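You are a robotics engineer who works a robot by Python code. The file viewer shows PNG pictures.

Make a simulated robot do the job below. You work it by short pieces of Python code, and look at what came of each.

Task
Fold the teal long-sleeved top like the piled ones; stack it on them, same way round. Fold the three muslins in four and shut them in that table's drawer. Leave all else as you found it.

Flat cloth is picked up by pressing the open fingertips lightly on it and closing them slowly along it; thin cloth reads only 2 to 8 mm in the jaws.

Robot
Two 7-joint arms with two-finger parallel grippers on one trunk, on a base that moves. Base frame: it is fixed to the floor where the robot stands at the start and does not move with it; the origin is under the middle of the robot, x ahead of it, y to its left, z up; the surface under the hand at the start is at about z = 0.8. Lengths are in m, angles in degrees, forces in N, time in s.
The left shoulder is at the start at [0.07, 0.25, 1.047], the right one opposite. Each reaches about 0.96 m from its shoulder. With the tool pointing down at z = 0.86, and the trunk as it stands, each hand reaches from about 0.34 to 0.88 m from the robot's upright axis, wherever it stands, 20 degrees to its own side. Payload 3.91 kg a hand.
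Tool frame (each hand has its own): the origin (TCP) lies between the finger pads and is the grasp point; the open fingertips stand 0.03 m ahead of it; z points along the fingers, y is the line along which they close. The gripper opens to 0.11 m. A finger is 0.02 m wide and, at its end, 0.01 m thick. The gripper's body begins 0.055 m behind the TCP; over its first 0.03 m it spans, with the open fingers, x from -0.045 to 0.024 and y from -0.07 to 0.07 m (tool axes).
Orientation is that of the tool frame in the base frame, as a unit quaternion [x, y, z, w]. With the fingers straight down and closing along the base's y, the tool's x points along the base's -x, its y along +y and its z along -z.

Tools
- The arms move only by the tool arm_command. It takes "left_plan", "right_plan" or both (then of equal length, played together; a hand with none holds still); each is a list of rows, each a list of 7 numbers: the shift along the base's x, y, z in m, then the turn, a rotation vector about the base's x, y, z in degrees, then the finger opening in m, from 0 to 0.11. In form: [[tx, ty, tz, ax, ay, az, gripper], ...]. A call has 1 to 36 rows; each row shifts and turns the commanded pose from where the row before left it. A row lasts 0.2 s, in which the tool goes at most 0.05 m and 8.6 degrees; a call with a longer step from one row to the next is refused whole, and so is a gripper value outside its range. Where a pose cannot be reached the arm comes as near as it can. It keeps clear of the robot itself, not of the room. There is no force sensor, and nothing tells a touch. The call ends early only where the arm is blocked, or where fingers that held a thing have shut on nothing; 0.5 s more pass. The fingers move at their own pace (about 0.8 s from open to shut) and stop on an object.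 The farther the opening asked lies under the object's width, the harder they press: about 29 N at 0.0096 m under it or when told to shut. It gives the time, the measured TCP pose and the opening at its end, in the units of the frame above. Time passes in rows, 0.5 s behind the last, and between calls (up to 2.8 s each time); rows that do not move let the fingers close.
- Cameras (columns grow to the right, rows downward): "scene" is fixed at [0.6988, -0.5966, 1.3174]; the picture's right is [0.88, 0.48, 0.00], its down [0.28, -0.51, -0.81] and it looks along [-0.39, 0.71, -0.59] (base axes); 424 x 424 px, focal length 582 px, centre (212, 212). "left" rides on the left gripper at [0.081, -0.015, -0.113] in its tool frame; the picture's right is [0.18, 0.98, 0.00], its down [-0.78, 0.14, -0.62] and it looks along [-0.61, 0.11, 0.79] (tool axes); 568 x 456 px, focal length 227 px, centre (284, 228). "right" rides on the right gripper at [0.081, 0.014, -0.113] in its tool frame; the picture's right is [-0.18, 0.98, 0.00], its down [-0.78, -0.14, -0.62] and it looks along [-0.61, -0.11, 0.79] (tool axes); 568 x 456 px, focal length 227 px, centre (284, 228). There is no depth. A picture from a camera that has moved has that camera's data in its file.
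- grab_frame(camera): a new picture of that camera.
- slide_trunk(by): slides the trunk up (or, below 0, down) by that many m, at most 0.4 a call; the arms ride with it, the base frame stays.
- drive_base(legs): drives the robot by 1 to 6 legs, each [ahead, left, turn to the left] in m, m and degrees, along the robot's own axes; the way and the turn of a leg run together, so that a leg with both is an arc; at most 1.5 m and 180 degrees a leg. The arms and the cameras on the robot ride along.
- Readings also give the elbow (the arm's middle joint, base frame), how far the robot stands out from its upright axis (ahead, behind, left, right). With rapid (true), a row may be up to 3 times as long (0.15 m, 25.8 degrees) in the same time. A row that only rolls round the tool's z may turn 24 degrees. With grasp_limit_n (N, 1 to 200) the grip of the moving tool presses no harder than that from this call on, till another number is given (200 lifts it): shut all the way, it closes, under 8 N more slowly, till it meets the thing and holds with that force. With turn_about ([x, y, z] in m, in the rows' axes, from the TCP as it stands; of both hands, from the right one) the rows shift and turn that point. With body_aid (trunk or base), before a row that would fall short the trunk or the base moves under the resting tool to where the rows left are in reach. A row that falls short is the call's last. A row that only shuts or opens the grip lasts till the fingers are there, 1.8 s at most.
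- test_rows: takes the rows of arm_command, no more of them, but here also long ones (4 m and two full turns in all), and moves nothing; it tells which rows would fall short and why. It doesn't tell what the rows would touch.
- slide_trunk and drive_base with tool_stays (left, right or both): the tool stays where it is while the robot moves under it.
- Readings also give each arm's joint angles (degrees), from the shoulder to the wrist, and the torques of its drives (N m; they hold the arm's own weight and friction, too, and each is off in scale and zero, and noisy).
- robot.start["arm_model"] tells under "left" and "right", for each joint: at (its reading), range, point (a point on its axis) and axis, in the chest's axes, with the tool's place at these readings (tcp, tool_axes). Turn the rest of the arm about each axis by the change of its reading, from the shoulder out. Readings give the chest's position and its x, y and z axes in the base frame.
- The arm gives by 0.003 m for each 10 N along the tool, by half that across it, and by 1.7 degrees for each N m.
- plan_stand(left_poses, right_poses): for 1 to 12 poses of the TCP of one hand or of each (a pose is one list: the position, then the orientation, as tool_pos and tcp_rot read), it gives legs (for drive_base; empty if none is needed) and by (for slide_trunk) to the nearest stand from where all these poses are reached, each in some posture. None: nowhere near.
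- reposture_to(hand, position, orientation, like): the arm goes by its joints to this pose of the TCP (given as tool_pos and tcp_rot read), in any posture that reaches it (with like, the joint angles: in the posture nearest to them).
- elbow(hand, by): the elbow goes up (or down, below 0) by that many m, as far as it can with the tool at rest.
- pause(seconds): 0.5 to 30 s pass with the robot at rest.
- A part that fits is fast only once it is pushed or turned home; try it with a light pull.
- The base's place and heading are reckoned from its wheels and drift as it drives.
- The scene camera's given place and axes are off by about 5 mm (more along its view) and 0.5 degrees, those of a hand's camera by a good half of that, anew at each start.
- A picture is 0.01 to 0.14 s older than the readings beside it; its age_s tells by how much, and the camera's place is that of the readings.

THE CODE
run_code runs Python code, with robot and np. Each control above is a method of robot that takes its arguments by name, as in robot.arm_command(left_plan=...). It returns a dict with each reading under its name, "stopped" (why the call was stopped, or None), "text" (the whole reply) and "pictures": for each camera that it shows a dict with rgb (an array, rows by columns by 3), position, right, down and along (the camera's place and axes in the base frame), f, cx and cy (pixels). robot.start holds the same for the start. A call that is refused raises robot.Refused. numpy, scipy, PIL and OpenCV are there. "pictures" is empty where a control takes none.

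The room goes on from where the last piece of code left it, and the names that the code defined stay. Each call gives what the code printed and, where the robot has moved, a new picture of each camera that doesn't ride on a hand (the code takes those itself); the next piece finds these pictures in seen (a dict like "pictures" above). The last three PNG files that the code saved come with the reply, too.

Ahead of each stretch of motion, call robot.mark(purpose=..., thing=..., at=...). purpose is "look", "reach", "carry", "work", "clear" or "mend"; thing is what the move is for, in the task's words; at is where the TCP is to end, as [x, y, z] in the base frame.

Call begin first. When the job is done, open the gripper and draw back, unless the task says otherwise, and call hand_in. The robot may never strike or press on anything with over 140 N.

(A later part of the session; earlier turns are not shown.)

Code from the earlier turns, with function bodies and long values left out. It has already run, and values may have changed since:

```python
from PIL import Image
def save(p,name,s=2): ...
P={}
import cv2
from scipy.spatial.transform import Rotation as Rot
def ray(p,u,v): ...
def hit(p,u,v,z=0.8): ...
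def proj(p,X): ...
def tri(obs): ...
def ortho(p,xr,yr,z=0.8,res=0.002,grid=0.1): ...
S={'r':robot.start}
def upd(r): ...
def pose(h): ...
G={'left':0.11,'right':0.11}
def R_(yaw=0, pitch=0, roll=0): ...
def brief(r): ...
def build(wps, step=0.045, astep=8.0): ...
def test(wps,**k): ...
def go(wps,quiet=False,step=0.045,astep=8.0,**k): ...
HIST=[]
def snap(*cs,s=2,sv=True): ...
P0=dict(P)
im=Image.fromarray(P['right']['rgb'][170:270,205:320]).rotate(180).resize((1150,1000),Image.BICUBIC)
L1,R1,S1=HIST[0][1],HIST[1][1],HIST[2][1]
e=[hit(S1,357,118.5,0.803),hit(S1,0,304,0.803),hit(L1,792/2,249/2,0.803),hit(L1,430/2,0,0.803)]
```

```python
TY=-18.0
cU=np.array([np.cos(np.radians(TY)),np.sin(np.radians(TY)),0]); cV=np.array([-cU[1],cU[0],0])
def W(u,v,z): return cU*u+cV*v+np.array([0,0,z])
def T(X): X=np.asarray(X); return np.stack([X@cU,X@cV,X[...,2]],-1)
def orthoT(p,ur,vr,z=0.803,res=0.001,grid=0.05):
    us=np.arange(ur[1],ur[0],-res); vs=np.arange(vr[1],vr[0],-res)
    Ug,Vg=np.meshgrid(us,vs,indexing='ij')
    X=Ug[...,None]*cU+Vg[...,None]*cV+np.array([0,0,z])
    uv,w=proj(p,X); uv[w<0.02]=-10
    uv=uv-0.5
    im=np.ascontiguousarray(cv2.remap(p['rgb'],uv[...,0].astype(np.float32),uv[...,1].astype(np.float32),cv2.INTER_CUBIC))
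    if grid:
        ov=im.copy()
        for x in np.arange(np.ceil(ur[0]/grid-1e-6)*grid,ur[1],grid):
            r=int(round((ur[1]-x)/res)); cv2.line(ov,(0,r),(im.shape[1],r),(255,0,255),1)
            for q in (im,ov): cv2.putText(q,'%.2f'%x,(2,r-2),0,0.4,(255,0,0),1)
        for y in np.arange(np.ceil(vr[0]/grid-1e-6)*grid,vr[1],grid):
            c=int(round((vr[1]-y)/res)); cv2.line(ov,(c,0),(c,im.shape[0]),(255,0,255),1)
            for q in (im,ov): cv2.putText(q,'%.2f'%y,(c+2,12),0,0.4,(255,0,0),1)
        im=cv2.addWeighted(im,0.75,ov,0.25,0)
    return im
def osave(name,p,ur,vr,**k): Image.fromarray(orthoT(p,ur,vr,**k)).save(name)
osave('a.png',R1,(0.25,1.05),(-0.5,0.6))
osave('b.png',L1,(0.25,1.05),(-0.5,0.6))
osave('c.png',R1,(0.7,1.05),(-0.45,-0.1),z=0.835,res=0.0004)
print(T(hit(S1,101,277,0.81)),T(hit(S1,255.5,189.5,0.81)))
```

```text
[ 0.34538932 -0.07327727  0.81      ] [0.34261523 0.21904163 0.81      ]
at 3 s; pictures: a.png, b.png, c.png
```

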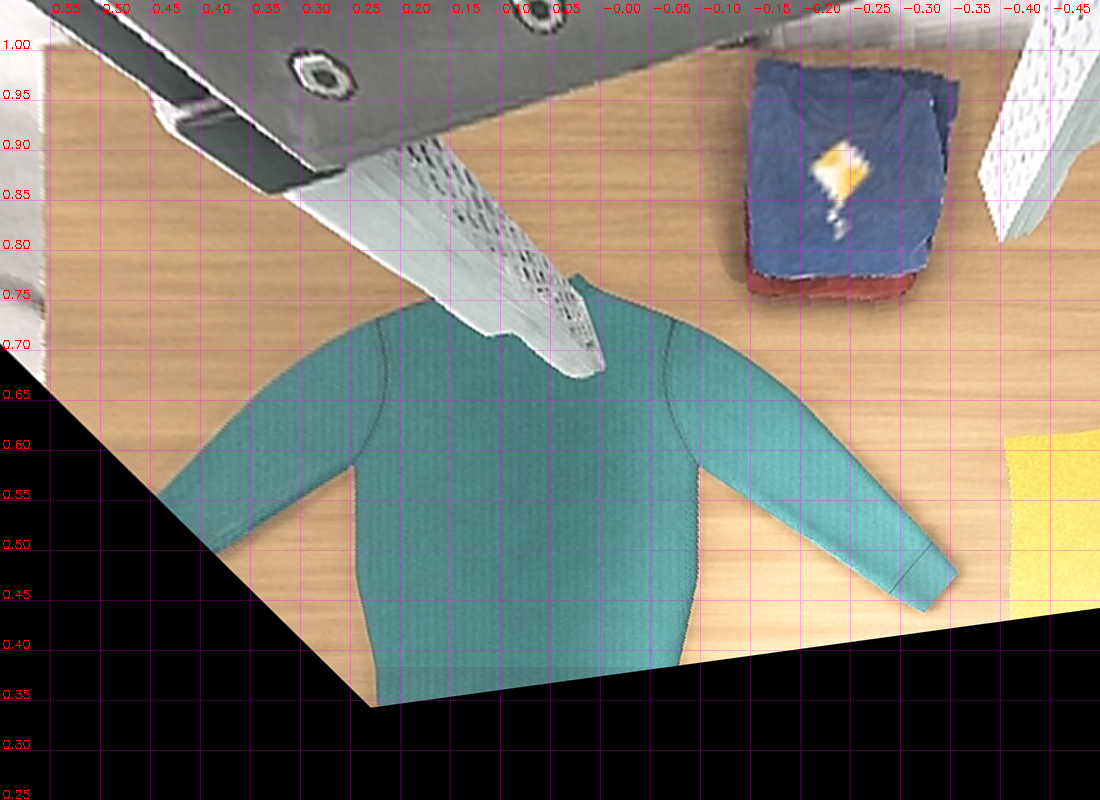

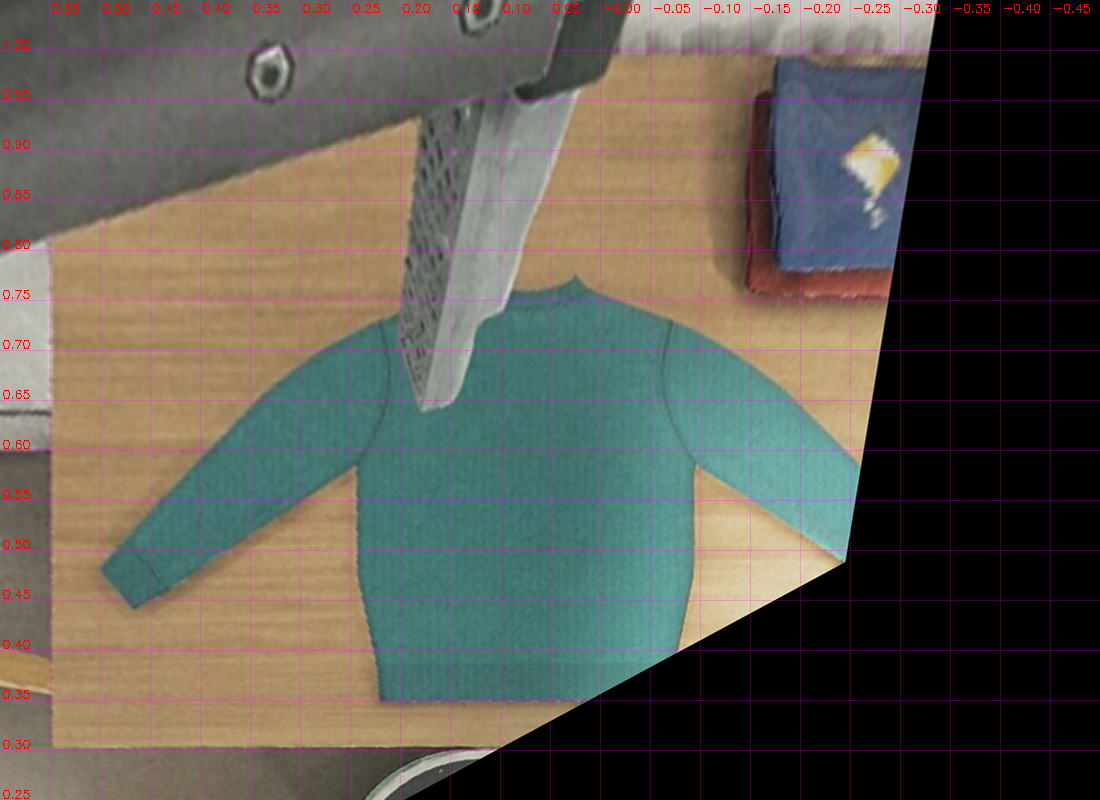

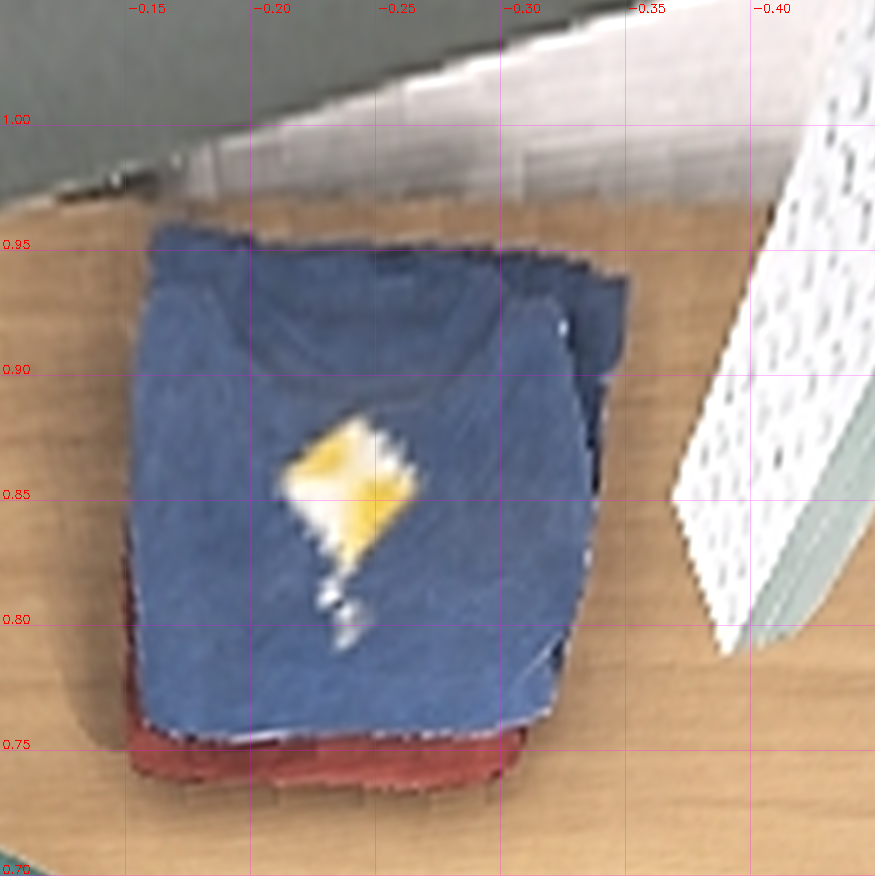

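```python
from scipy.optimize import least_squares
AM=robot.start['arm_model']
def fk(h,q,allp=False):
    m=AM[h]; Rm=np.eye(3); t=np.zeros(3); pts=[];axs=[]
    for i in range(7):
        a=np.array(m['axis'][i]);a=a/np.linalg.norm(a);p=np.array(m['point'][i])
        pts.append(Rm@p+t);axs.append(Rm@a)
        Ri=Rot.from_rotvec(a*np.radians(q[i]-m['at'][i])).as_matrix()
        t=Rm@(p-Ri@p)+t; Rm=Rm@Ri
    pos=Rm@np.array(m['tcp'])+t; Rt=Rm@np.array(m['tool_axes']).T
    return (pos,Rt,np.array(pts),np.array(axs)) if allp else (pos,Rt)
r=S['r']
for h in ['left','right']:
    p,Rt=fk(h,r[h+'_joint angles']); print(p+np.array(r['chest position']),r[h+'_tool_pos'],np.round(Rt[:,2],3))
def RT(yaw=0,pitch=0,roll=0): return Rot.from_euler('z',TY,degrees=True)*R_(yaw,pitch,roll)
def PS(u,v,z,R): return [*map(float,W(u,v,z)),*map(float,R.as_quat())]
z=0.832
Lp=[PS(0.46,0.48,z,RT(30)),PS(0.40,0.05,z,RT(-30)),PS(0.365,-0.06,z,RT(0)),PS(0.365,0.035,z,RT(0,0,-25)),PS(0.715,0.21,z,RT(0)),PS(0.715,0.11,z,RT(0,0,25))]
Rp=[PS(0.46,-0.335,z,RT(-30)),PS(0.40,0.10,z,RT(30)),PS(0.715,-0.06,z,RT(0)),PS(0.715,0.04,z,RT(0,0,-25)),PS(0.365,0.21,z,RT(0)),PS(0.365,0.11,z,RT(0,0,25))]
print(robot.plan_stand(left_poses=Lp,right_poses=Rp))
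```

```text
[0.44290669 0.15224354 1.27361713] [0.4476, 0.1509, 1.2707] [ 0.009 -0.002 -1.   ]
[ 0.45400429 -0.37776986  1.22463688] [0.4587, -0.3792, 1.2211] [ 0.01  -0.003 -1.   ]
{'stopped': None, 'text': 'legs: [[0.075, 0.0, 0.0], [0.0, 0.0, -15.0]]\nby: 0.0', 'legs': [[0.075, 0.0, 0.0], [0.0, 0.0, -15.0]], 'by': 0.0, 'pictures': {}}
at 3 s; pictures: scene
```

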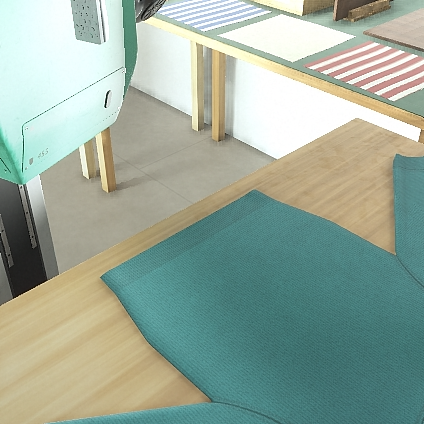

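```python
def leg_to(x,y,hd):
    x0,y0,h0=S['r']['robot x, y, heading']
    th=np.radians(hd-h0); c,s=np.cos(np.radians(h0)),np.sin(np.radians(h0))
    d=np.array([c*(x-x0)+s*(y-y0),-s*(x-x0)+c*(y-y0)])
    if abs(th)>1e-3:
        M=np.array([[np.sin(th),-(1-np.cos(th))],[1-np.cos(th),np.sin(th)]])/th
        d=np.linalg.solve(M,d)
    return [float(d[0]),float(d[1]),float(hd-h0)]
b=W(0.01,0.07,0)
lg=leg_to(b[0],b[1],TY); print(b,lg)
robot.mark(purpose='reach',thing='teal long-sleeved top',at=[float(x) for x in W(0.46,-0.335,0.9)])
r=upd(robot.drive_base(legs=[lg])); brief(r); print(r['stands out'])
snap('left','right')
```

```text
[0.03114175 0.06348379 0.        ] [0.020644126518833777, 0.06407246149293908, -17.9]
t 4.2 stopped None
left [0.5019, 0.0664, 1.2709] z [ 0. -0. -1.] y [0.3  0.95 0.  ] gap 0.11 q [140.8, 33.5, -93.9, 91.4, 134.5, -111.4, 65.3] el [0.4432, 0.4042, 1.3129]
right [0.3512, -0.4416, 1.221] z [ 0.01 -0.   -1.  ] y [0.3  0.95 0.  ] gap 0.11 q [149.9, 57.5, -112.4, 96.0, -55.6, 115.3, -139.9] el [0.0371, -0.5502, 1.2421]
base [0.0302, 0.0574, -17.7] chest [0.0322, 0.0568, 1.0465]
[0.52, 0.29, 0.53, 0.66]
hist 3 .. 4
at 4 s; pictures: scene, left.png, right.png
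```

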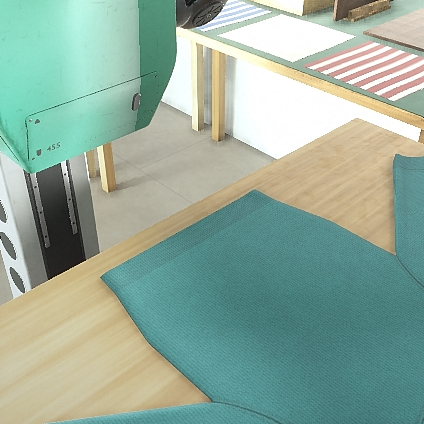

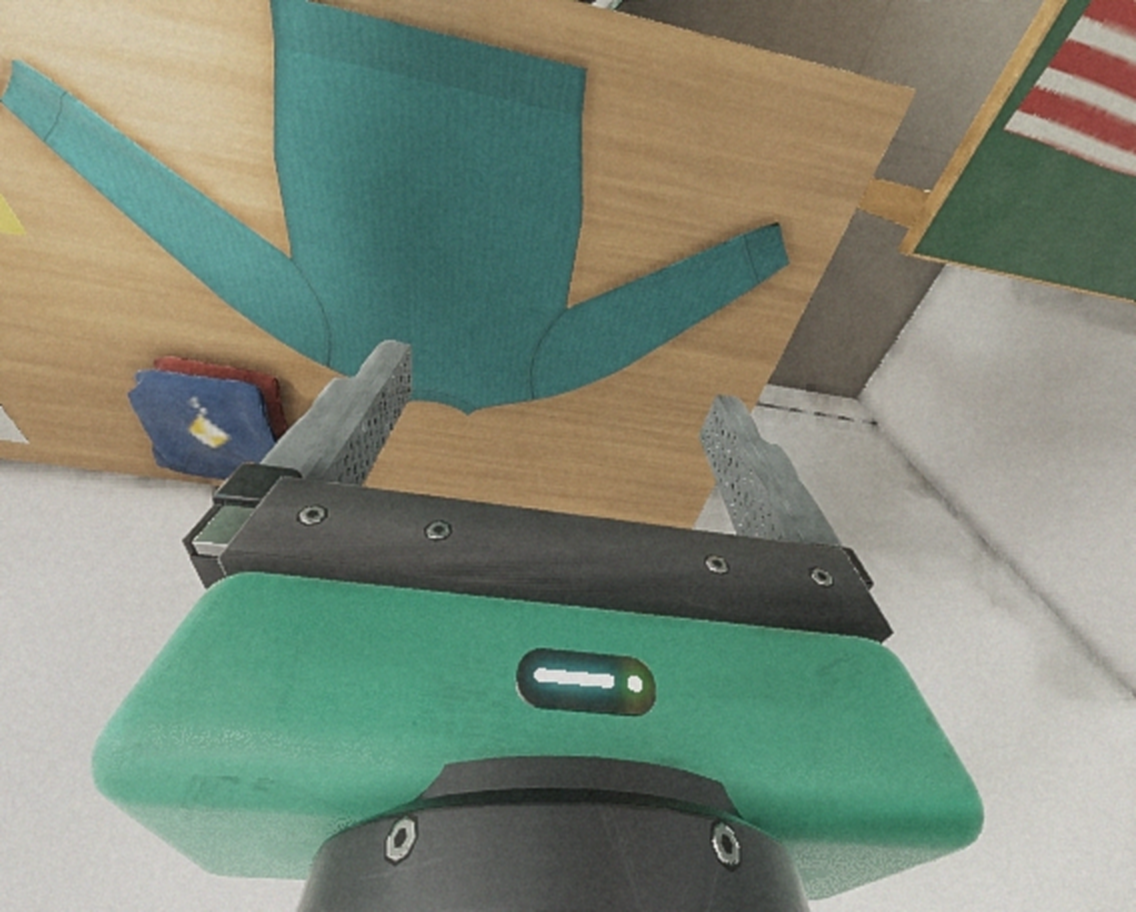

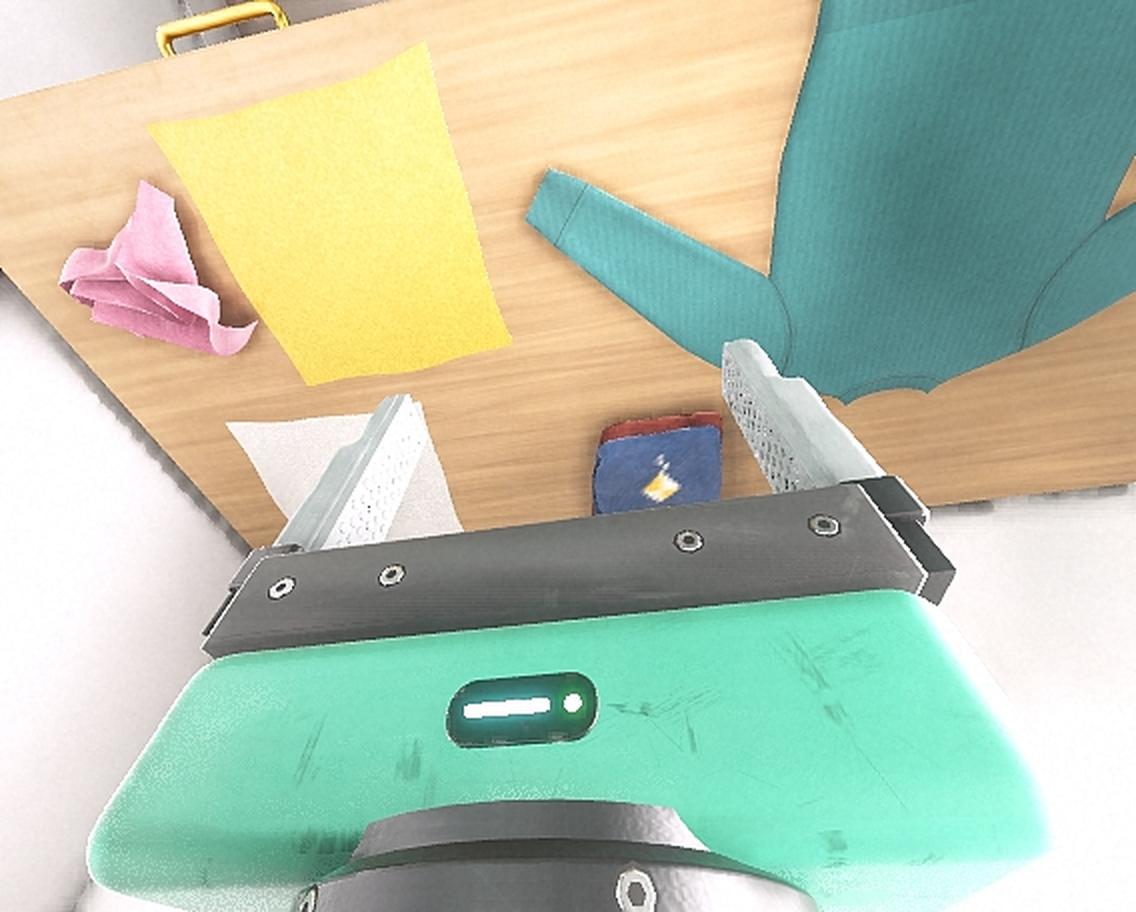

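```python
L2,R2=HIST[3][1],HIST[4][1]
osave('a.png',R2,(0.15,1.05),(-1.1,0.3),res=0.001)
osave('b.png',L2,(0.25,1.05),(-0.5,0.6))
def triT(o):
    X,e=tri(o); return np.round(T(X),4),e
print('cuffR a',triT([(L2,13/2,60/2),(R2,551/2,168/2)]))
print('cuffR b',triT([(L2,1/2,101/2),(R2,526/2,217/2)]))
print('yellow',triT([(L2,24/2,233/2),(R2,513/2,343/2)]))
print('yellow',triT([(R1,389/2,236/2),(R2,513/2,343/2),(P0['right'],200/2,347/2)]))
print('yellow',triT([(R1,389/2,236/2),(P0['right'],200/2,347/2)]))
print('white',triT([(R1,302/2,465/2),(P0['right'],151/2,634/2)]))
print('armpitR',triT([(L2,290/2,257/2),(R2,769/2,277/2)]))
print('armpitL',triT([(L2,568/2,307/2),(R2,1106/2,219/2)]))
print('neckL',triT([(L2,469/2,415/2),(R2,931/2,395/2)]))
```

```text
cuffR a (array([ 0.4413, -0.3224,  0.8087]), [array([-0.8, -2. ]), array([0.3, 1.8])])
cuffR b (array([ 0.4798, -0.3572,  0.8024]), [array([-0.5, -1.5]), array([0.2, 1.3])])
yellow (array([ 0.6159, -0.4067,  0.7963]), [array([-0.1, -0.5]), array([0.1, 0.4])])
yellow (array([ 0.6131, -0.4055,  0.8013]), [array([0.1, 0.3]), array([0.1, 0.2]), array([-0.5, -0.8])])
yellow (array([ 0.613, -0.405,  0.802]), [array([0.2, 0.4]), array([-0.6, -0.6])])
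white (array([ 0.9543, -0.5674,  0.8051]), [array([0.1, 0.1]), array([-0.2, -0.1])])
armpitR (array([ 0.5849, -0.099 ,  0.8024]), [array([ 0., -0.]), array([-0.,  0.])])
armpitL (array([0.5826, 0.2426, 0.8058]), [array([-0.1,  0.4]), array([ 0.1, -0.5])])
neckL (array([0.7741, 0.126 , 0.8074]), [array([-0.2,  1.1]), array([-0.1, -1.3])])
at 4 s; pictures: a.png, b.png
```

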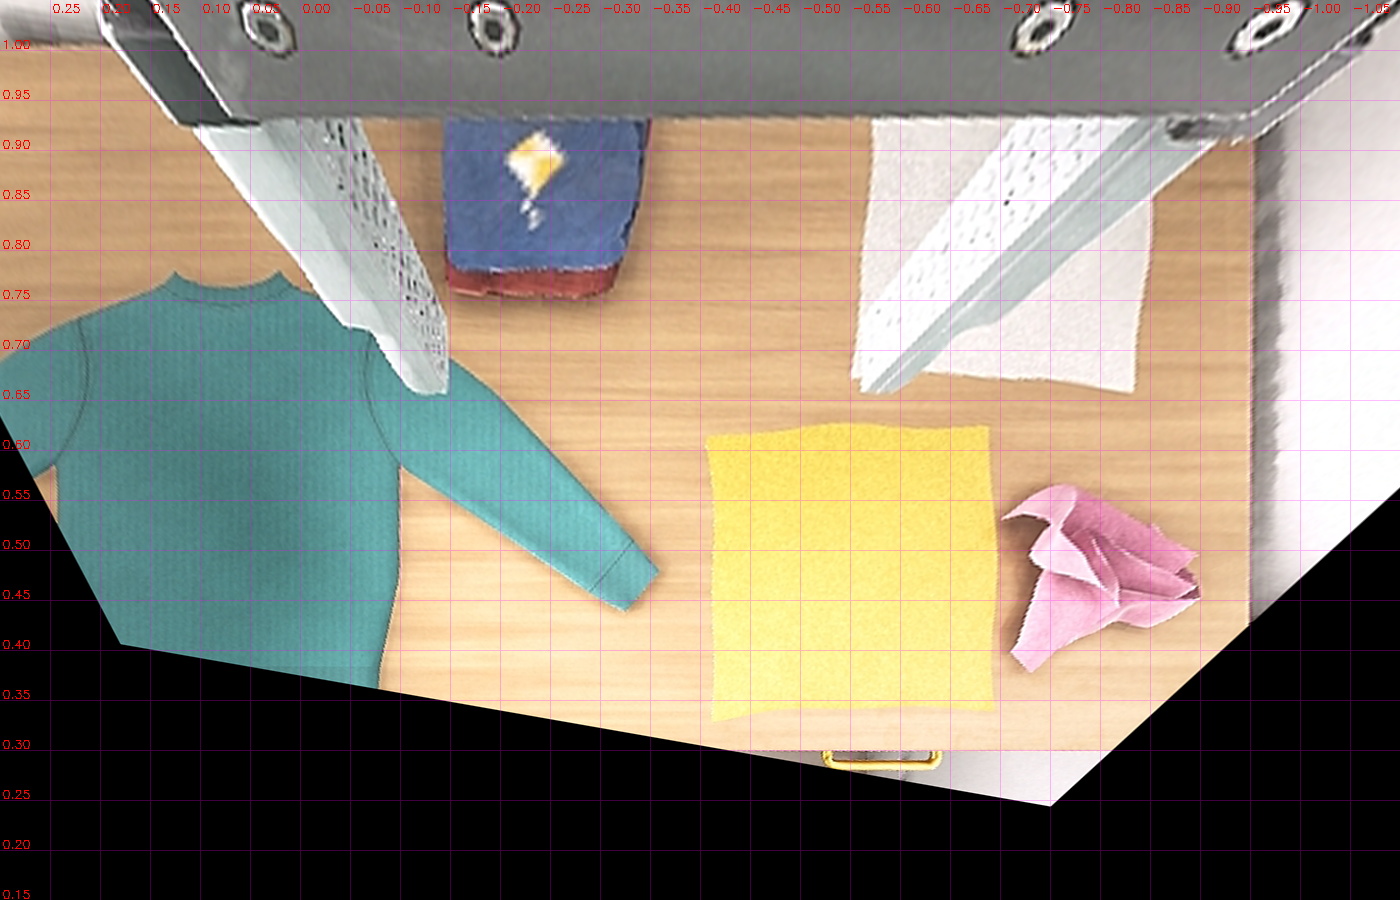

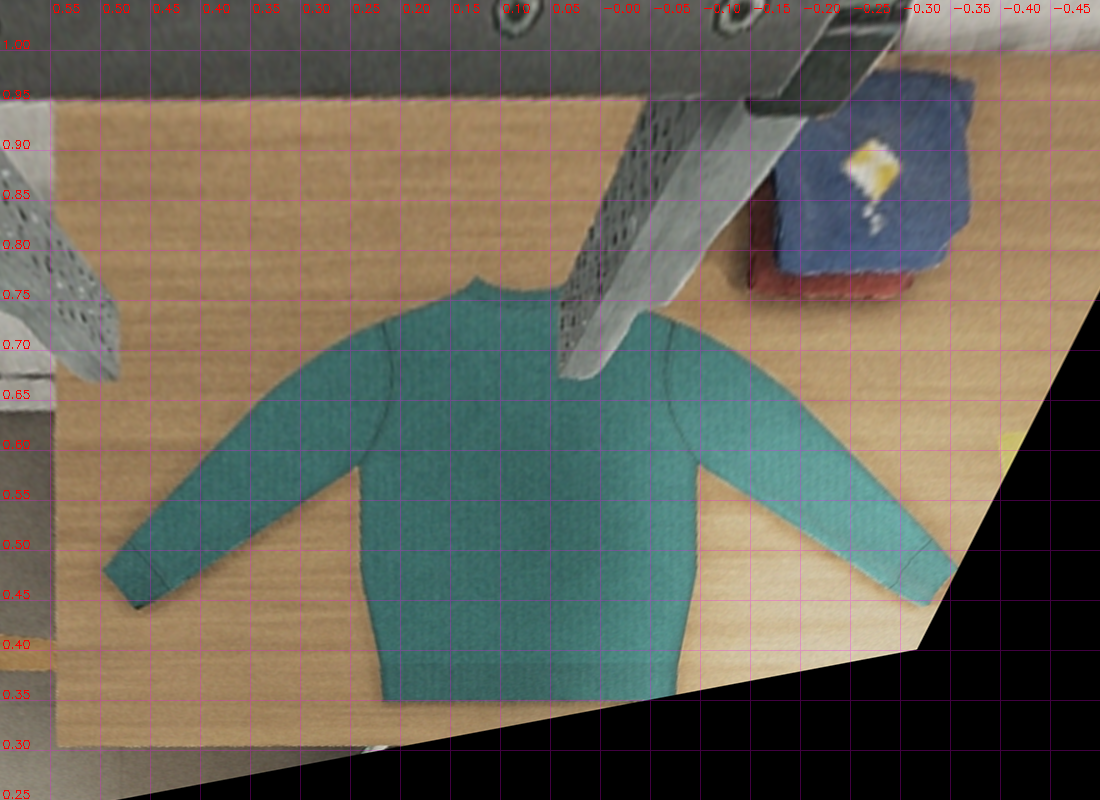

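```python
def mk(purpose,thing,X): robot.mark(purpose=purpose,thing=thing,at=[round(float(x),3) for x in X])
cR=np.array([0.458,-0.341])+0.023*np.array([0.64,0.77])
cL=np.array([0.461,0.481])+0.023*np.array([0.64,-0.77])
w=[{'left':(W(*cL,0.88),RT(40),0.036),'right':(W(*cR,0.88),RT(-40),0.036)}]
test(w)
mk('reach','cuffs of the teal top',W(*cR,0.83))
r=go(w)
snap('left','right')
def tor(h,r=None): return np.array((r or S['r'])[h+'_joint torques'])
print(tor('left'),tor('right'))
```

```text
11 rows: every row is in reach
t 7.3 stopped None
left [0.596, 0.2955, 0.8799] z [-0.01  0.   -1.  ] y [-0.37  0.93  0.  ] gap 0.0361 q [119.3, 75.0, -119.2, 119.5, 96.1, -85.8, 81.7] el [0.393, 0.606, 1.097]
right [0.3507, -0.4537, 0.8803] z [-0. -0. -1.] y [ 0.84  0.54 -0.  ] gap 0.0361 q [123.4, 74.5, -123.7, 121.2, -83.6, 84.6, -96.1] el [0.009, -0.596, 1.1049]
base [0.0302, 0.0575, -17.7] chest [0.0324, 0.0581, 1.0459]
hist 5 .. 6
[12.78 -8.58  9.16 -0.64  0.16  0.06 -0.05] [12.03 -5.72 11.06  0.08 -0.17 -0.11 -0.04]
at 7 s; pictures: scene, left.png, right.png
```

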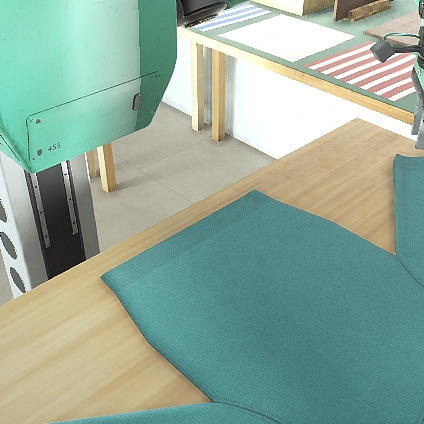

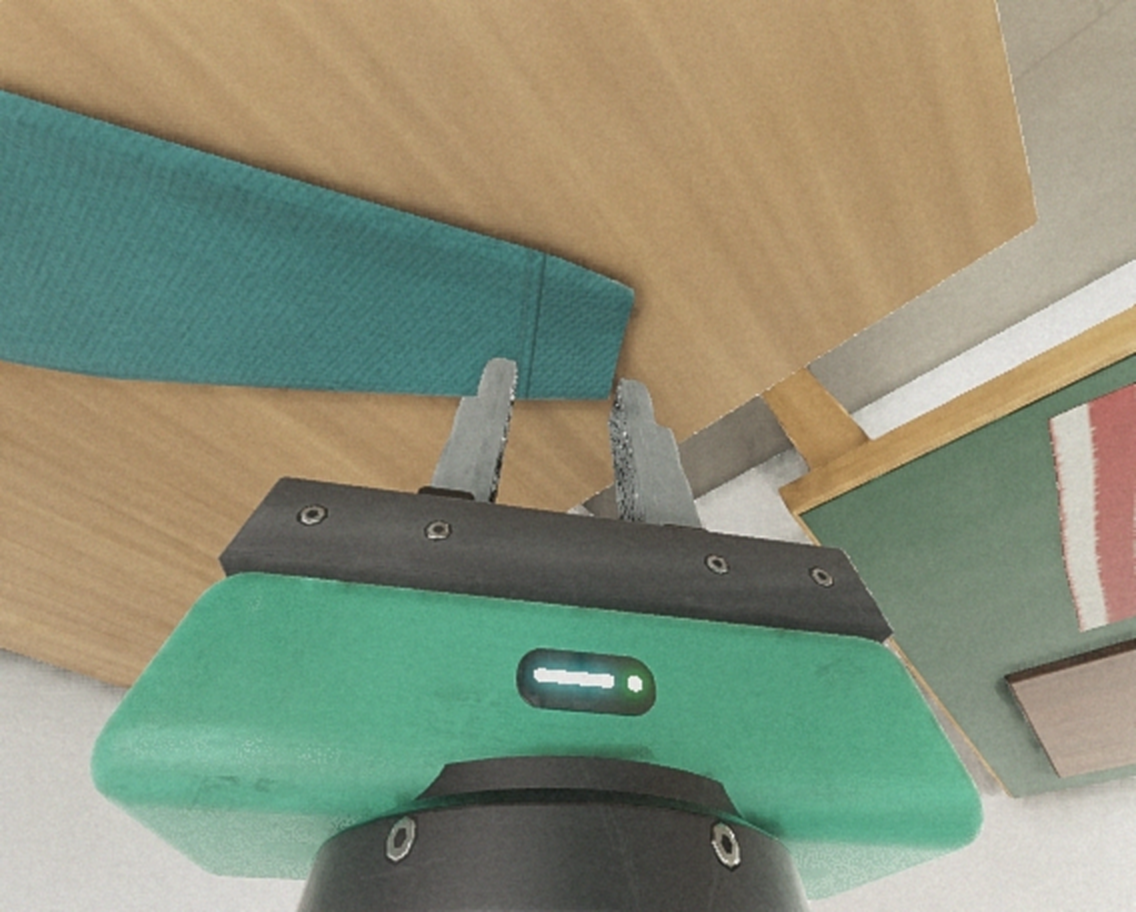

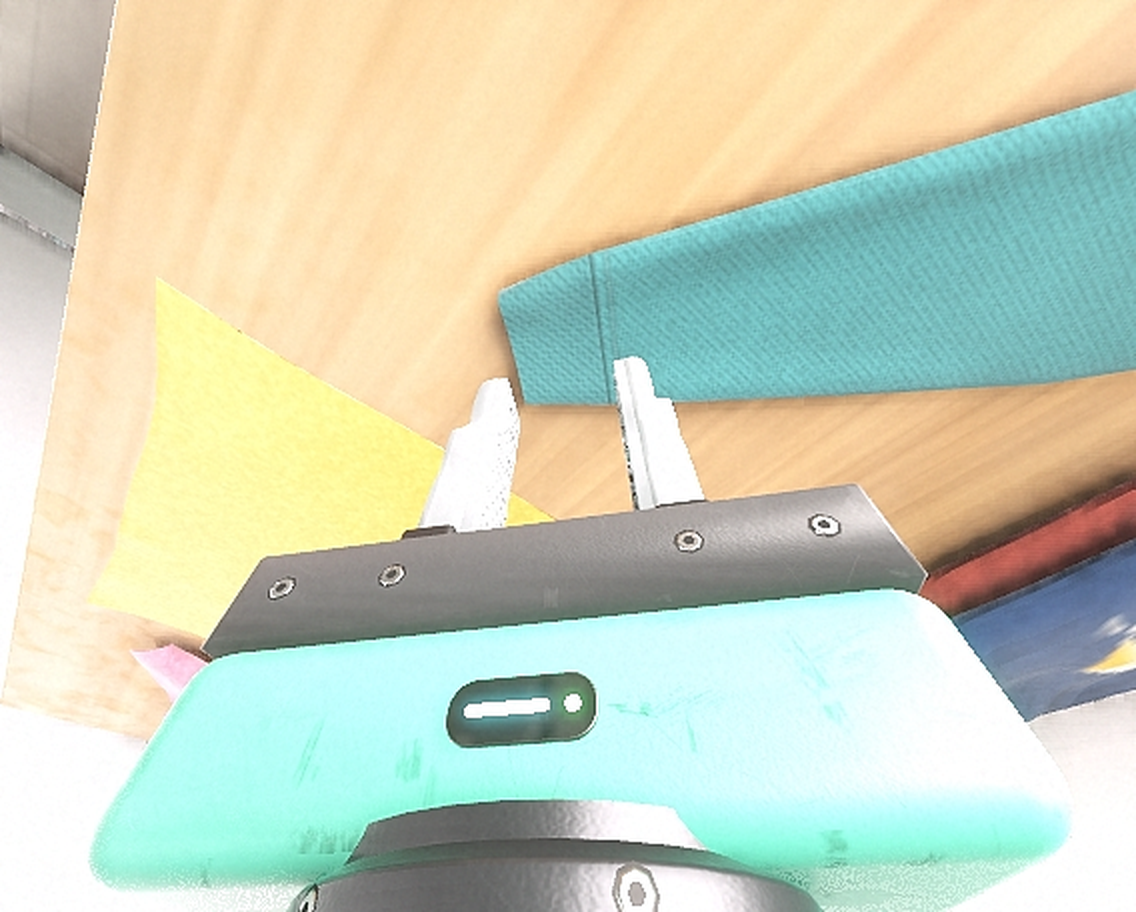

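```python
L3,R3=HIST[5][1],HIST[6][1]
print('yellow nl',triT([(R3,157/2,278/2),(R2,427/2,42/2)]))
print('yellow nr',triT([(R3,89/2,603/2),(R2,146/2,125/2)]))
print('cuffR a',triT([(R3,499/2,293/2),(R2,551/2,168/2),(R1,464/2,32/2)]))
print('cuffR b',triT([(R3,525/2,404/2),(R2,526/2,217/2),(R1,428/2,81/2)]))
print('cuffL a',triT([(L3,634/2,291/2),(L2,778/2,223/2),(L1,669/2,317/2)]))
print('cuffL b',triT([(L3,612/2,399/2),(L2,789/2,262/2),(L1,671/2,354/2)]))
print('table corner',triT([(L3,1038/2,223/2),(L2,914/2,89/2),(L1,792/2,249/2)]))
print(T(pose('left')[0]),T(pose('right')[0]))
def wrench(h,r,r0):
    q=r[h+'_joint angles']; pos,Rt,pts,axs=fk(h,q,True)
    J=np.array([np.cross(axs[i],pos-pts[i]) for i in range(7)])
    dt=tor(h,r)-tor(h,r0)
    F=np.linalg.lstsq(J,dt,rcond=None)[0]
    return np.round(F,1)
```

```text
yellow nl (array([ 0.3299, -0.4098,  0.8062]), [array([-0. , -0.1]), array([-0. ,  0.1])])
yellow nr (array([ 0.3405, -0.69  ,  0.8072]), [array([-0.7, -0.4]), array([0.2, 0.7])])
cuffR a (array([ 0.4382, -0.3225,  0.8149]), [array([ 0.9, -0.3]), array([-0.1,  0.3]), array([-0.2, -0.7])])
cuffR b (array([ 0.4749, -0.3546,  0.8179]), [array([ 0.6, -0.5]), array([0.4, 0. ]), array([-0.9, -0.4])])
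cuffL a (array([0.4434, 0.4726, 0.7861]), [array([-1.4, -0.7]), array([0.5, 0.3]), array([ 0.2, -0.3])])
cuffL b (array([0.4754, 0.4918, 0.8198]), [array([-3.3, -1.4]), array([1.4, 0.2]), array([ 0.1, -0.5])])
table corner (array([0.3028, 0.5506, 0.7926]), [array([-0.8, -3.6]), array([1.7, 0.7]), array([-0.3, -0.1])])
[0.47551516 0.46521133 0.8799    ] [ 0.47373653 -0.32312208  0.8803    ]
at 7 s; pictures: none, as the robot has not moved
```

```python
mk('reach','cuffs of the teal top',W(*cR,0.83))
r0=go([{'left':(W(*cL,0.843),RT(40),None),'right':(W(*cR,0.843),RT(-40),None)}],step=0.02)
zc=0.843
log=[]
for i in range(3):
    r=upd(robot.arm_command(left_plan=[[0,0,-0.004,0,0,0,0.036]],right_plan=[[0,0,-0.004,0,0,0,0.036]])); zc-=0.004
    print(round(zc,4),r['stopped'],r['left_tool_pos'],wrench('left',r,r0),r['right_tool_pos'],wrench('right',r,r0))
    if max(abs(wrench('left',r,r0)[2]),abs(wrench('right',r,r0)[2]))>7: break
snap('left','right')
```

```text
t 8.8 stopped None
left [0.5964, 0.2916, 0.8436] z [ 0.01 -0.   -1.  ] y [-0.38  0.93 -0.  ] gap 0.0361 q [115.1, 74.5, -120.6, 119.9, 92.2, -81.0, 83.4] el [0.398, 0.6043, 1.09]
right [0.3503, -0.4542, 0.8434] z [ 0.    0.01 -1.  ] y [0.85 0.53 0.  ] gap 0.0361 q [116.2, 75.2, -121.6, 121.2, -87.4, 81.1, -95.7] el [0.0102, -0.599, 1.0891]
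base [0.0302, 0.0575, -17.7] chest [0.0324, 0.058, 1.046]
0.839 None [0.5966, 0.2914, 0.839] [ 0.2  0.4 -2.4] [0.3496, -0.4541, 0.8396] [ 0.5  0.5 -0.3]
0.835 None [0.596, 0.2916, 0.8353] [-2.5  3.3  0.6] [0.3499, -0.4539, 0.8363] [ 0.8 -0.6 -3.4]
0.831 None [0.5962, 0.2923, 0.8328] [-0.9  0.3 -6.6] [0.3498, -0.4536, 0.8358] [  1.1   0.5 -11.9]
hist 7 .. 8
at 11 s; pictures: scene, left.png, right.png
```

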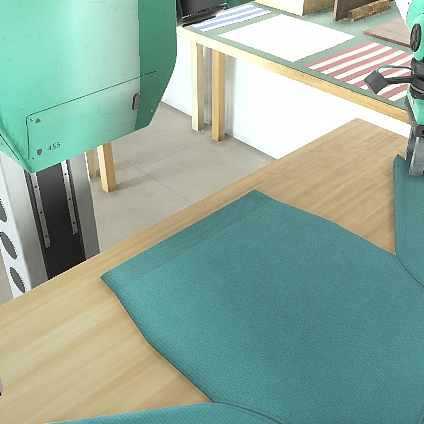

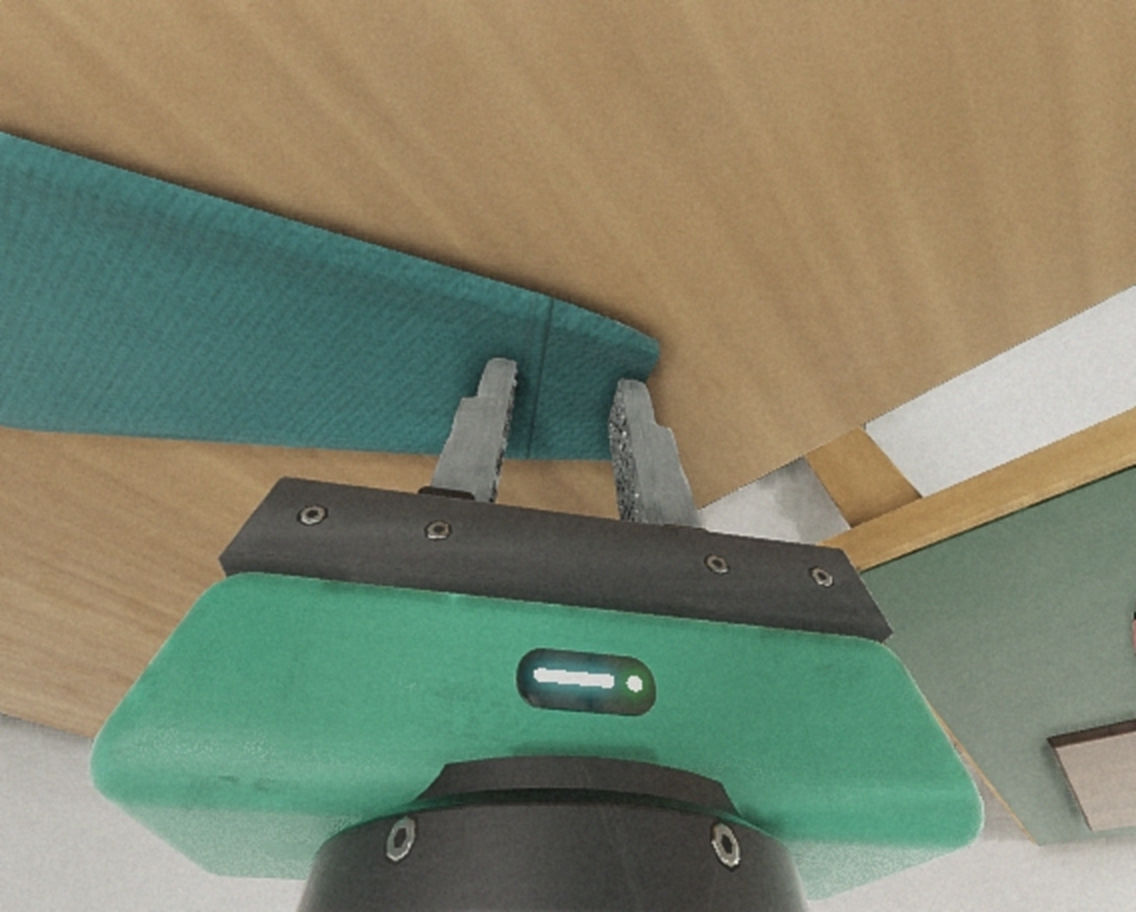

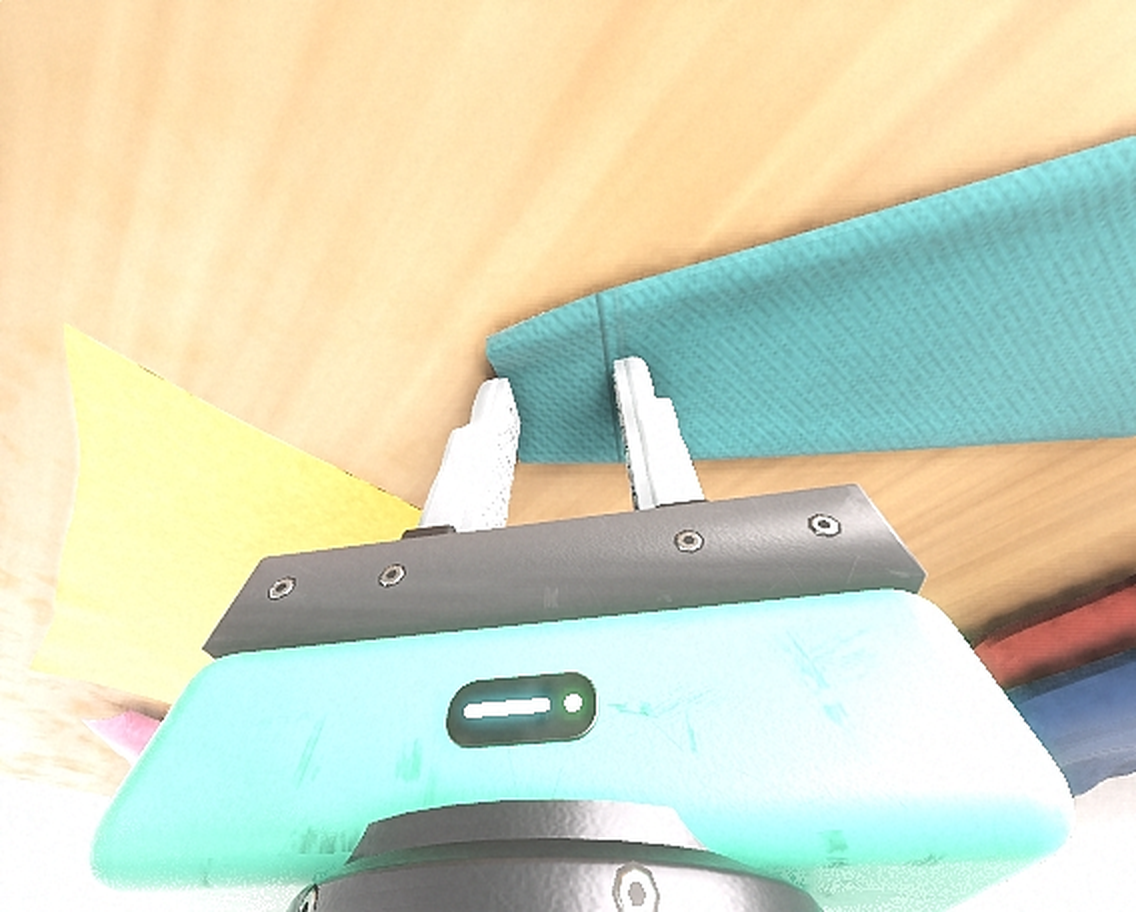

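```python
mk('work','cuffs of the teal top',W(*cR,0.835))
gs=[0.030,0.024,0.018,0.012,0.006,0.0,0.0]
lp=[[0,0,0,0,0,0,g] for g in gs]; rp=[[0,0,0,0,0,0,g] for g in gs]; rp[0][2]=0.0015
r=upd(robot.arm_command(left_plan=lp,right_plan=rp)); G['left']=G['right']=0
brief(r); print(wrench('left',r,r0),wrench('right',r,r0))
snap('left','right')
```

```text
t 13.0 stopped None
left [0.5963, 0.2921, 0.8329] z [ 0.01  0.   -1.  ] y [-0.38  0.93 -0.  ] gap 0.004 q [113.7, 74.2, -120.8, 119.7, 91.2, -79.9, 83.6] el [0.4011, 0.6019, 1.087]
right [0.35, -0.4536, 0.8358] z [ 0.    0.01 -1.  ] y [0.85 0.53 0.01] gap 0.0042 q [115.0, 75.1, -121.6, 121.0, -88.2, 80.2, -95.6] el [0.012, -0.5992, 1.0873]
base [0.0302, 0.0575, -17.7] chest [0.0318, 0.0586, 1.0461]
[-1.6  3.4 -3.8] [ 1.1 -1.  -9.9]
hist 9 .. 10
at 13 s; pictures: scene, left.png, right.png
```

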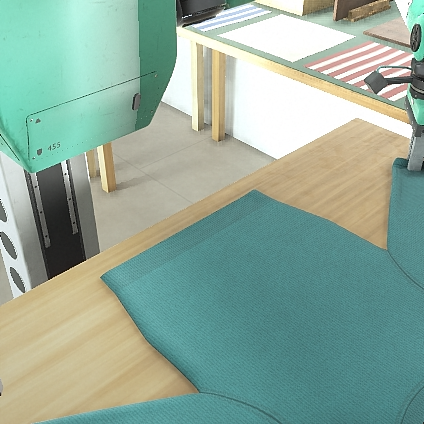

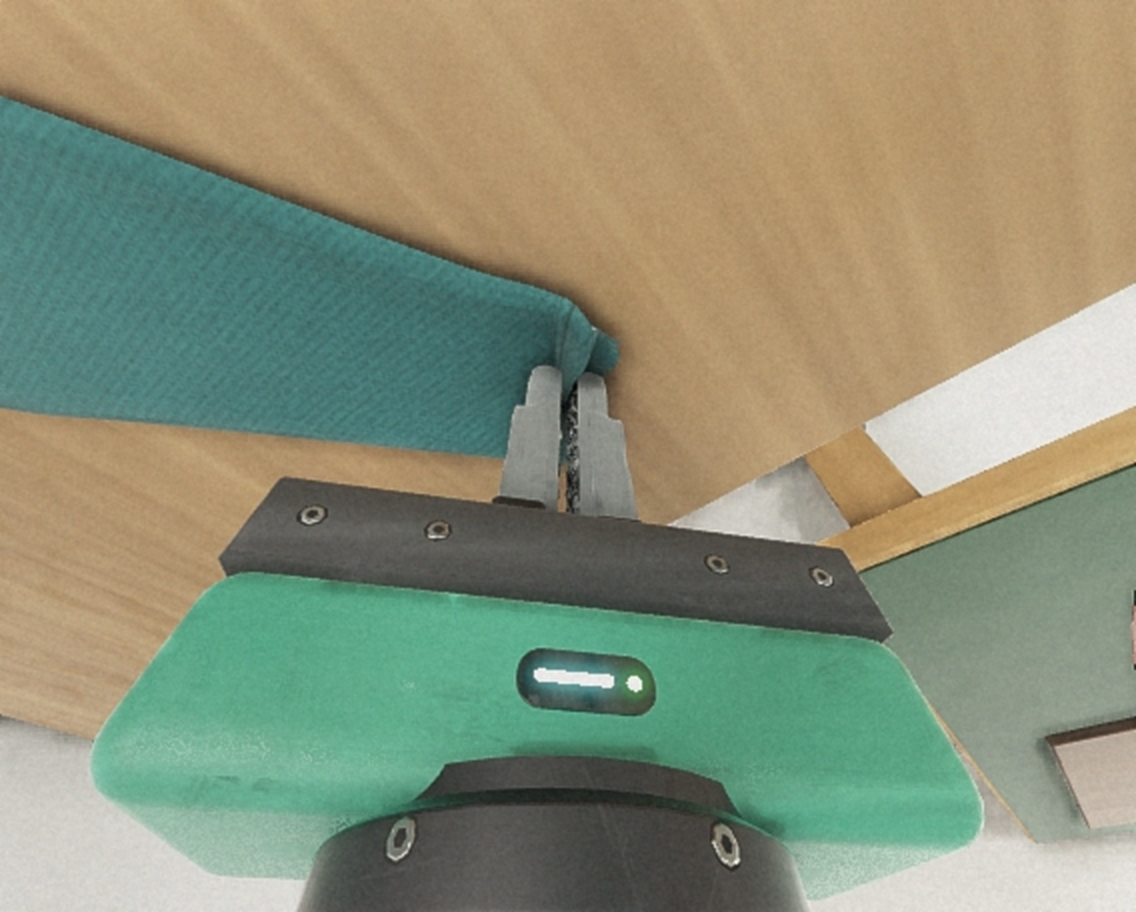

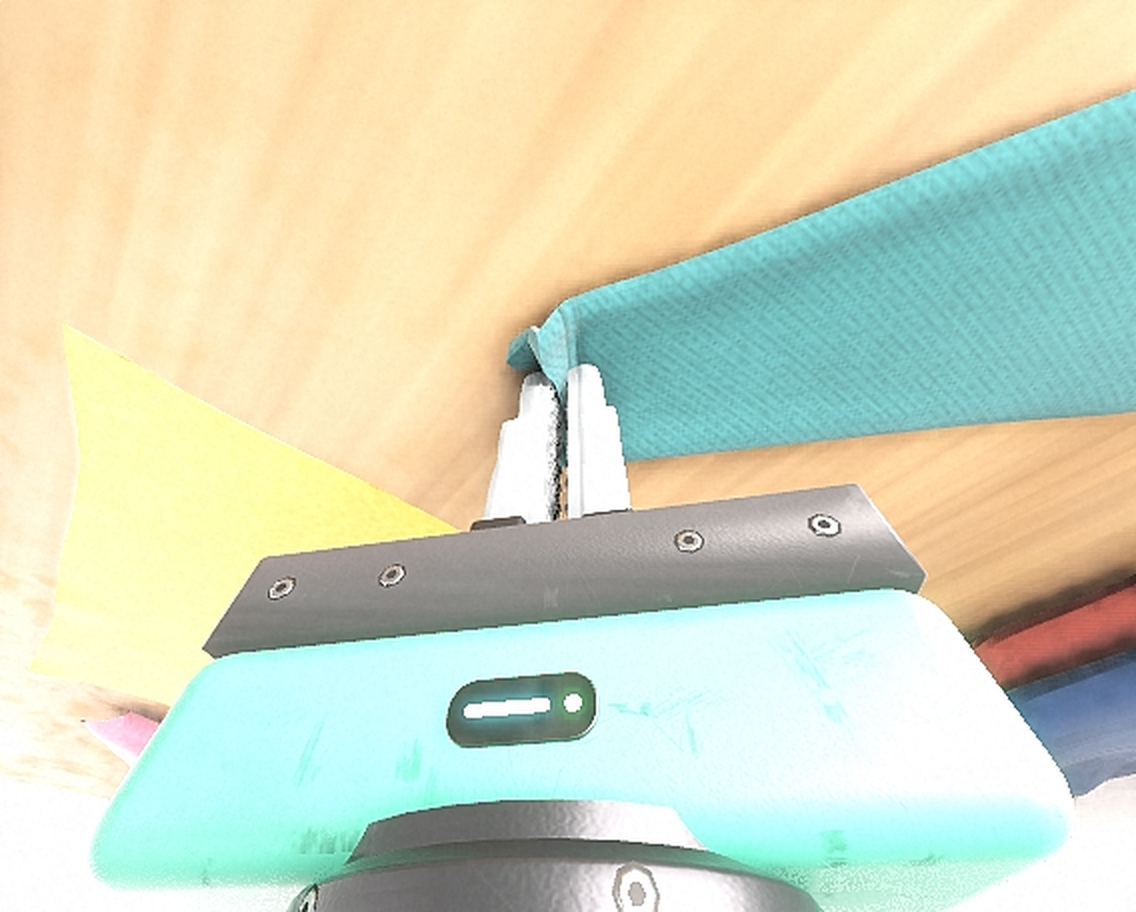

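```python
snap('scene',sv=False)
a=orthoT(S1,(0.28,0.8),(-0.4,0.55),z=0.808); b=orthoT(P['scene'],(0.28,0.8),(-0.4,0.55),z=0.808)
Image.fromarray(np.vstack([a,b])).save('a.png')
```

```text
hist 11 .. 11
at 13 s; pictures: a.png
```

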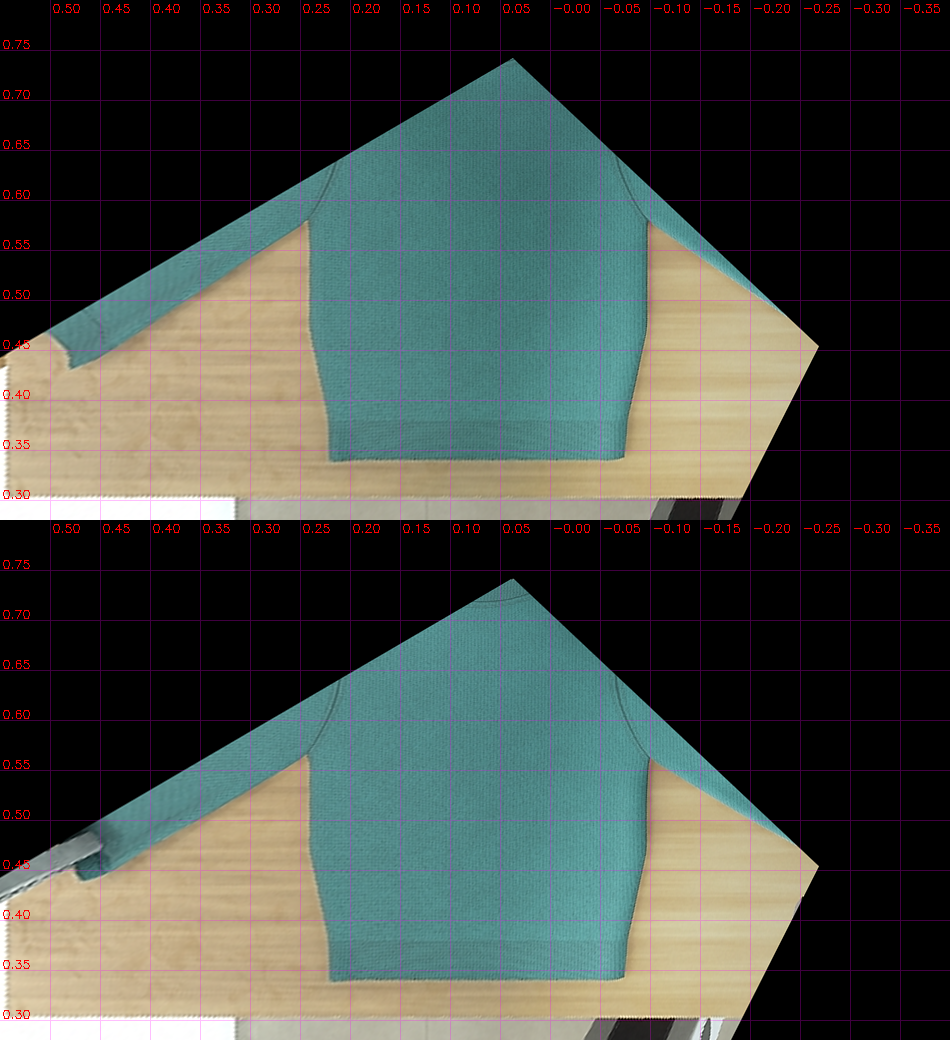

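```python
# track the commanded pose (it persists between calls)
C={}
for h,zc in [('left',0.8312),('right',0.8329)]:
    p,Rr=pose(h); p=p.copy(); p[2]=zc; C[h]=(p,Rr)
def build(wps,step=0.045,astep=8.0):
    hs=[h for h in ['left','right'] if any(h in w for w in wps)]
    cur={h:(*C[h],G[h]) for h in hs}; rows={h:[] for h in hs}
    for w in wps:
        tg={}; n=w.get('n',1)
        for h in hs:
            t=w.get(h,(None,None,None))
            t=tuple(cur[h][i] if t[i] is None else t[i] for i in range(3)); t=(np.array(t[0],float),t[1],t[2]); tg[h]=t
            n=max(n,int(np.ceil(np.linalg.norm(t[0]-cur[h][0])/w.get('step',step)-1e-6)),int(np.ceil(np.degrees((t[1]*cur[h][1].inv()).magnitude())/astep-1e-6)))
        for h in hs:
            dp=(tg[h][0]-cur[h][0])/n; dr=(tg[h][1]*cur[h][1].inv()).as_rotvec(degrees=True)/n
            for i in range(n):
                g=cur[h][2]+(tg[h][2]-cur[h][2])*(i+1)/n
                rows[h].append([*map(float,dp),*map(float,dr),float(min(0.11,max(0,g)))])
            cur[h]=tg[h]
    return rows
def resync(hs=('left','right')):
    for h in hs: C[h]=pose(h)
def go(wps,quiet=False,step=0.045,astep=8.0,**k):
    rows=build(wps,step,astep); n=len(next(iter(rows.values())))
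    for i in range(0,n,36):
        r=upd(robot.arm_command(**{h+'_plan':rows[h][i:i+36] for h in rows},**k))
        for h in rows:
            p,Rr=C[h]
            for row in rows[h][i:i+36]:
                p=p+np.array(row[:3]); Rr=Rot.from_rotvec(row[3:6],degrees=True)*Rr; G[h]=row[6]
            C[h]=(p,Rr)
        if r['stopped']: print('STOPPED',r['text']); resync(list(rows)); break
    if not quiet: show(r)
    return r
def show(r=None):
    r=r or S['r']
    print('t',r.get('time_s'),'stopped',r.get('stopped'),'base',r.get('robot x, y, heading'),'chest z',r['chest position'][2])
    for h in ['left','right']:
        p,Rr=pose(h); tip=p+Rr.apply([0,0,0.03])
        print(h,'tip',np.round(T(tip),4),'err',np.round(T(p-C[h][0])*1000,1),round(np.degrees((Rr*C[h][1].inv()).magnitude()),1),'gap',r[h+'_finger_gap'],'q',r[h+'_joint angles'],'el',np.round(T(np.array(r[h+'_elbow'])),2))
def TP(u,v,z,Rr,g=None):
    return (W(u,v,z)-Rr.apply([0,0,0.03]),Rr,g)
def tipT(h):
    p,Rr=C[h]; return T(p+Rr.apply([0,0,0.03]))
def arc(p0,p1,H,ang0,ang1,n,g=None,pw=1.0):
    out=[]
    p0=np.array(p0,float);p1=np.array(p1,float)
    for i in range(1,n+1):
        f=i/n; ph=np.pi*f; s=(1-np.cos(ph))/2; s=pw*s+(1-pw)*f
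        p=p0+(p1-p0)*s; p[2]+=H*np.sin(ph)
        a=np.array(ang0,float)+(np.array(ang1,float)-np.array(ang0,float))*f
        out.append(TP(*p,RT(*a),g))
    return out
a=arc(tipT('right'),[0.41,0.072,0.828],0.135,(-40,0,0),(52,0,-25),17,pw=0.6)
w=[{'right':x} for x in a]
test(w)
```

```text
17 rows: every row is in reach
at 13 s; pictures: scene
```

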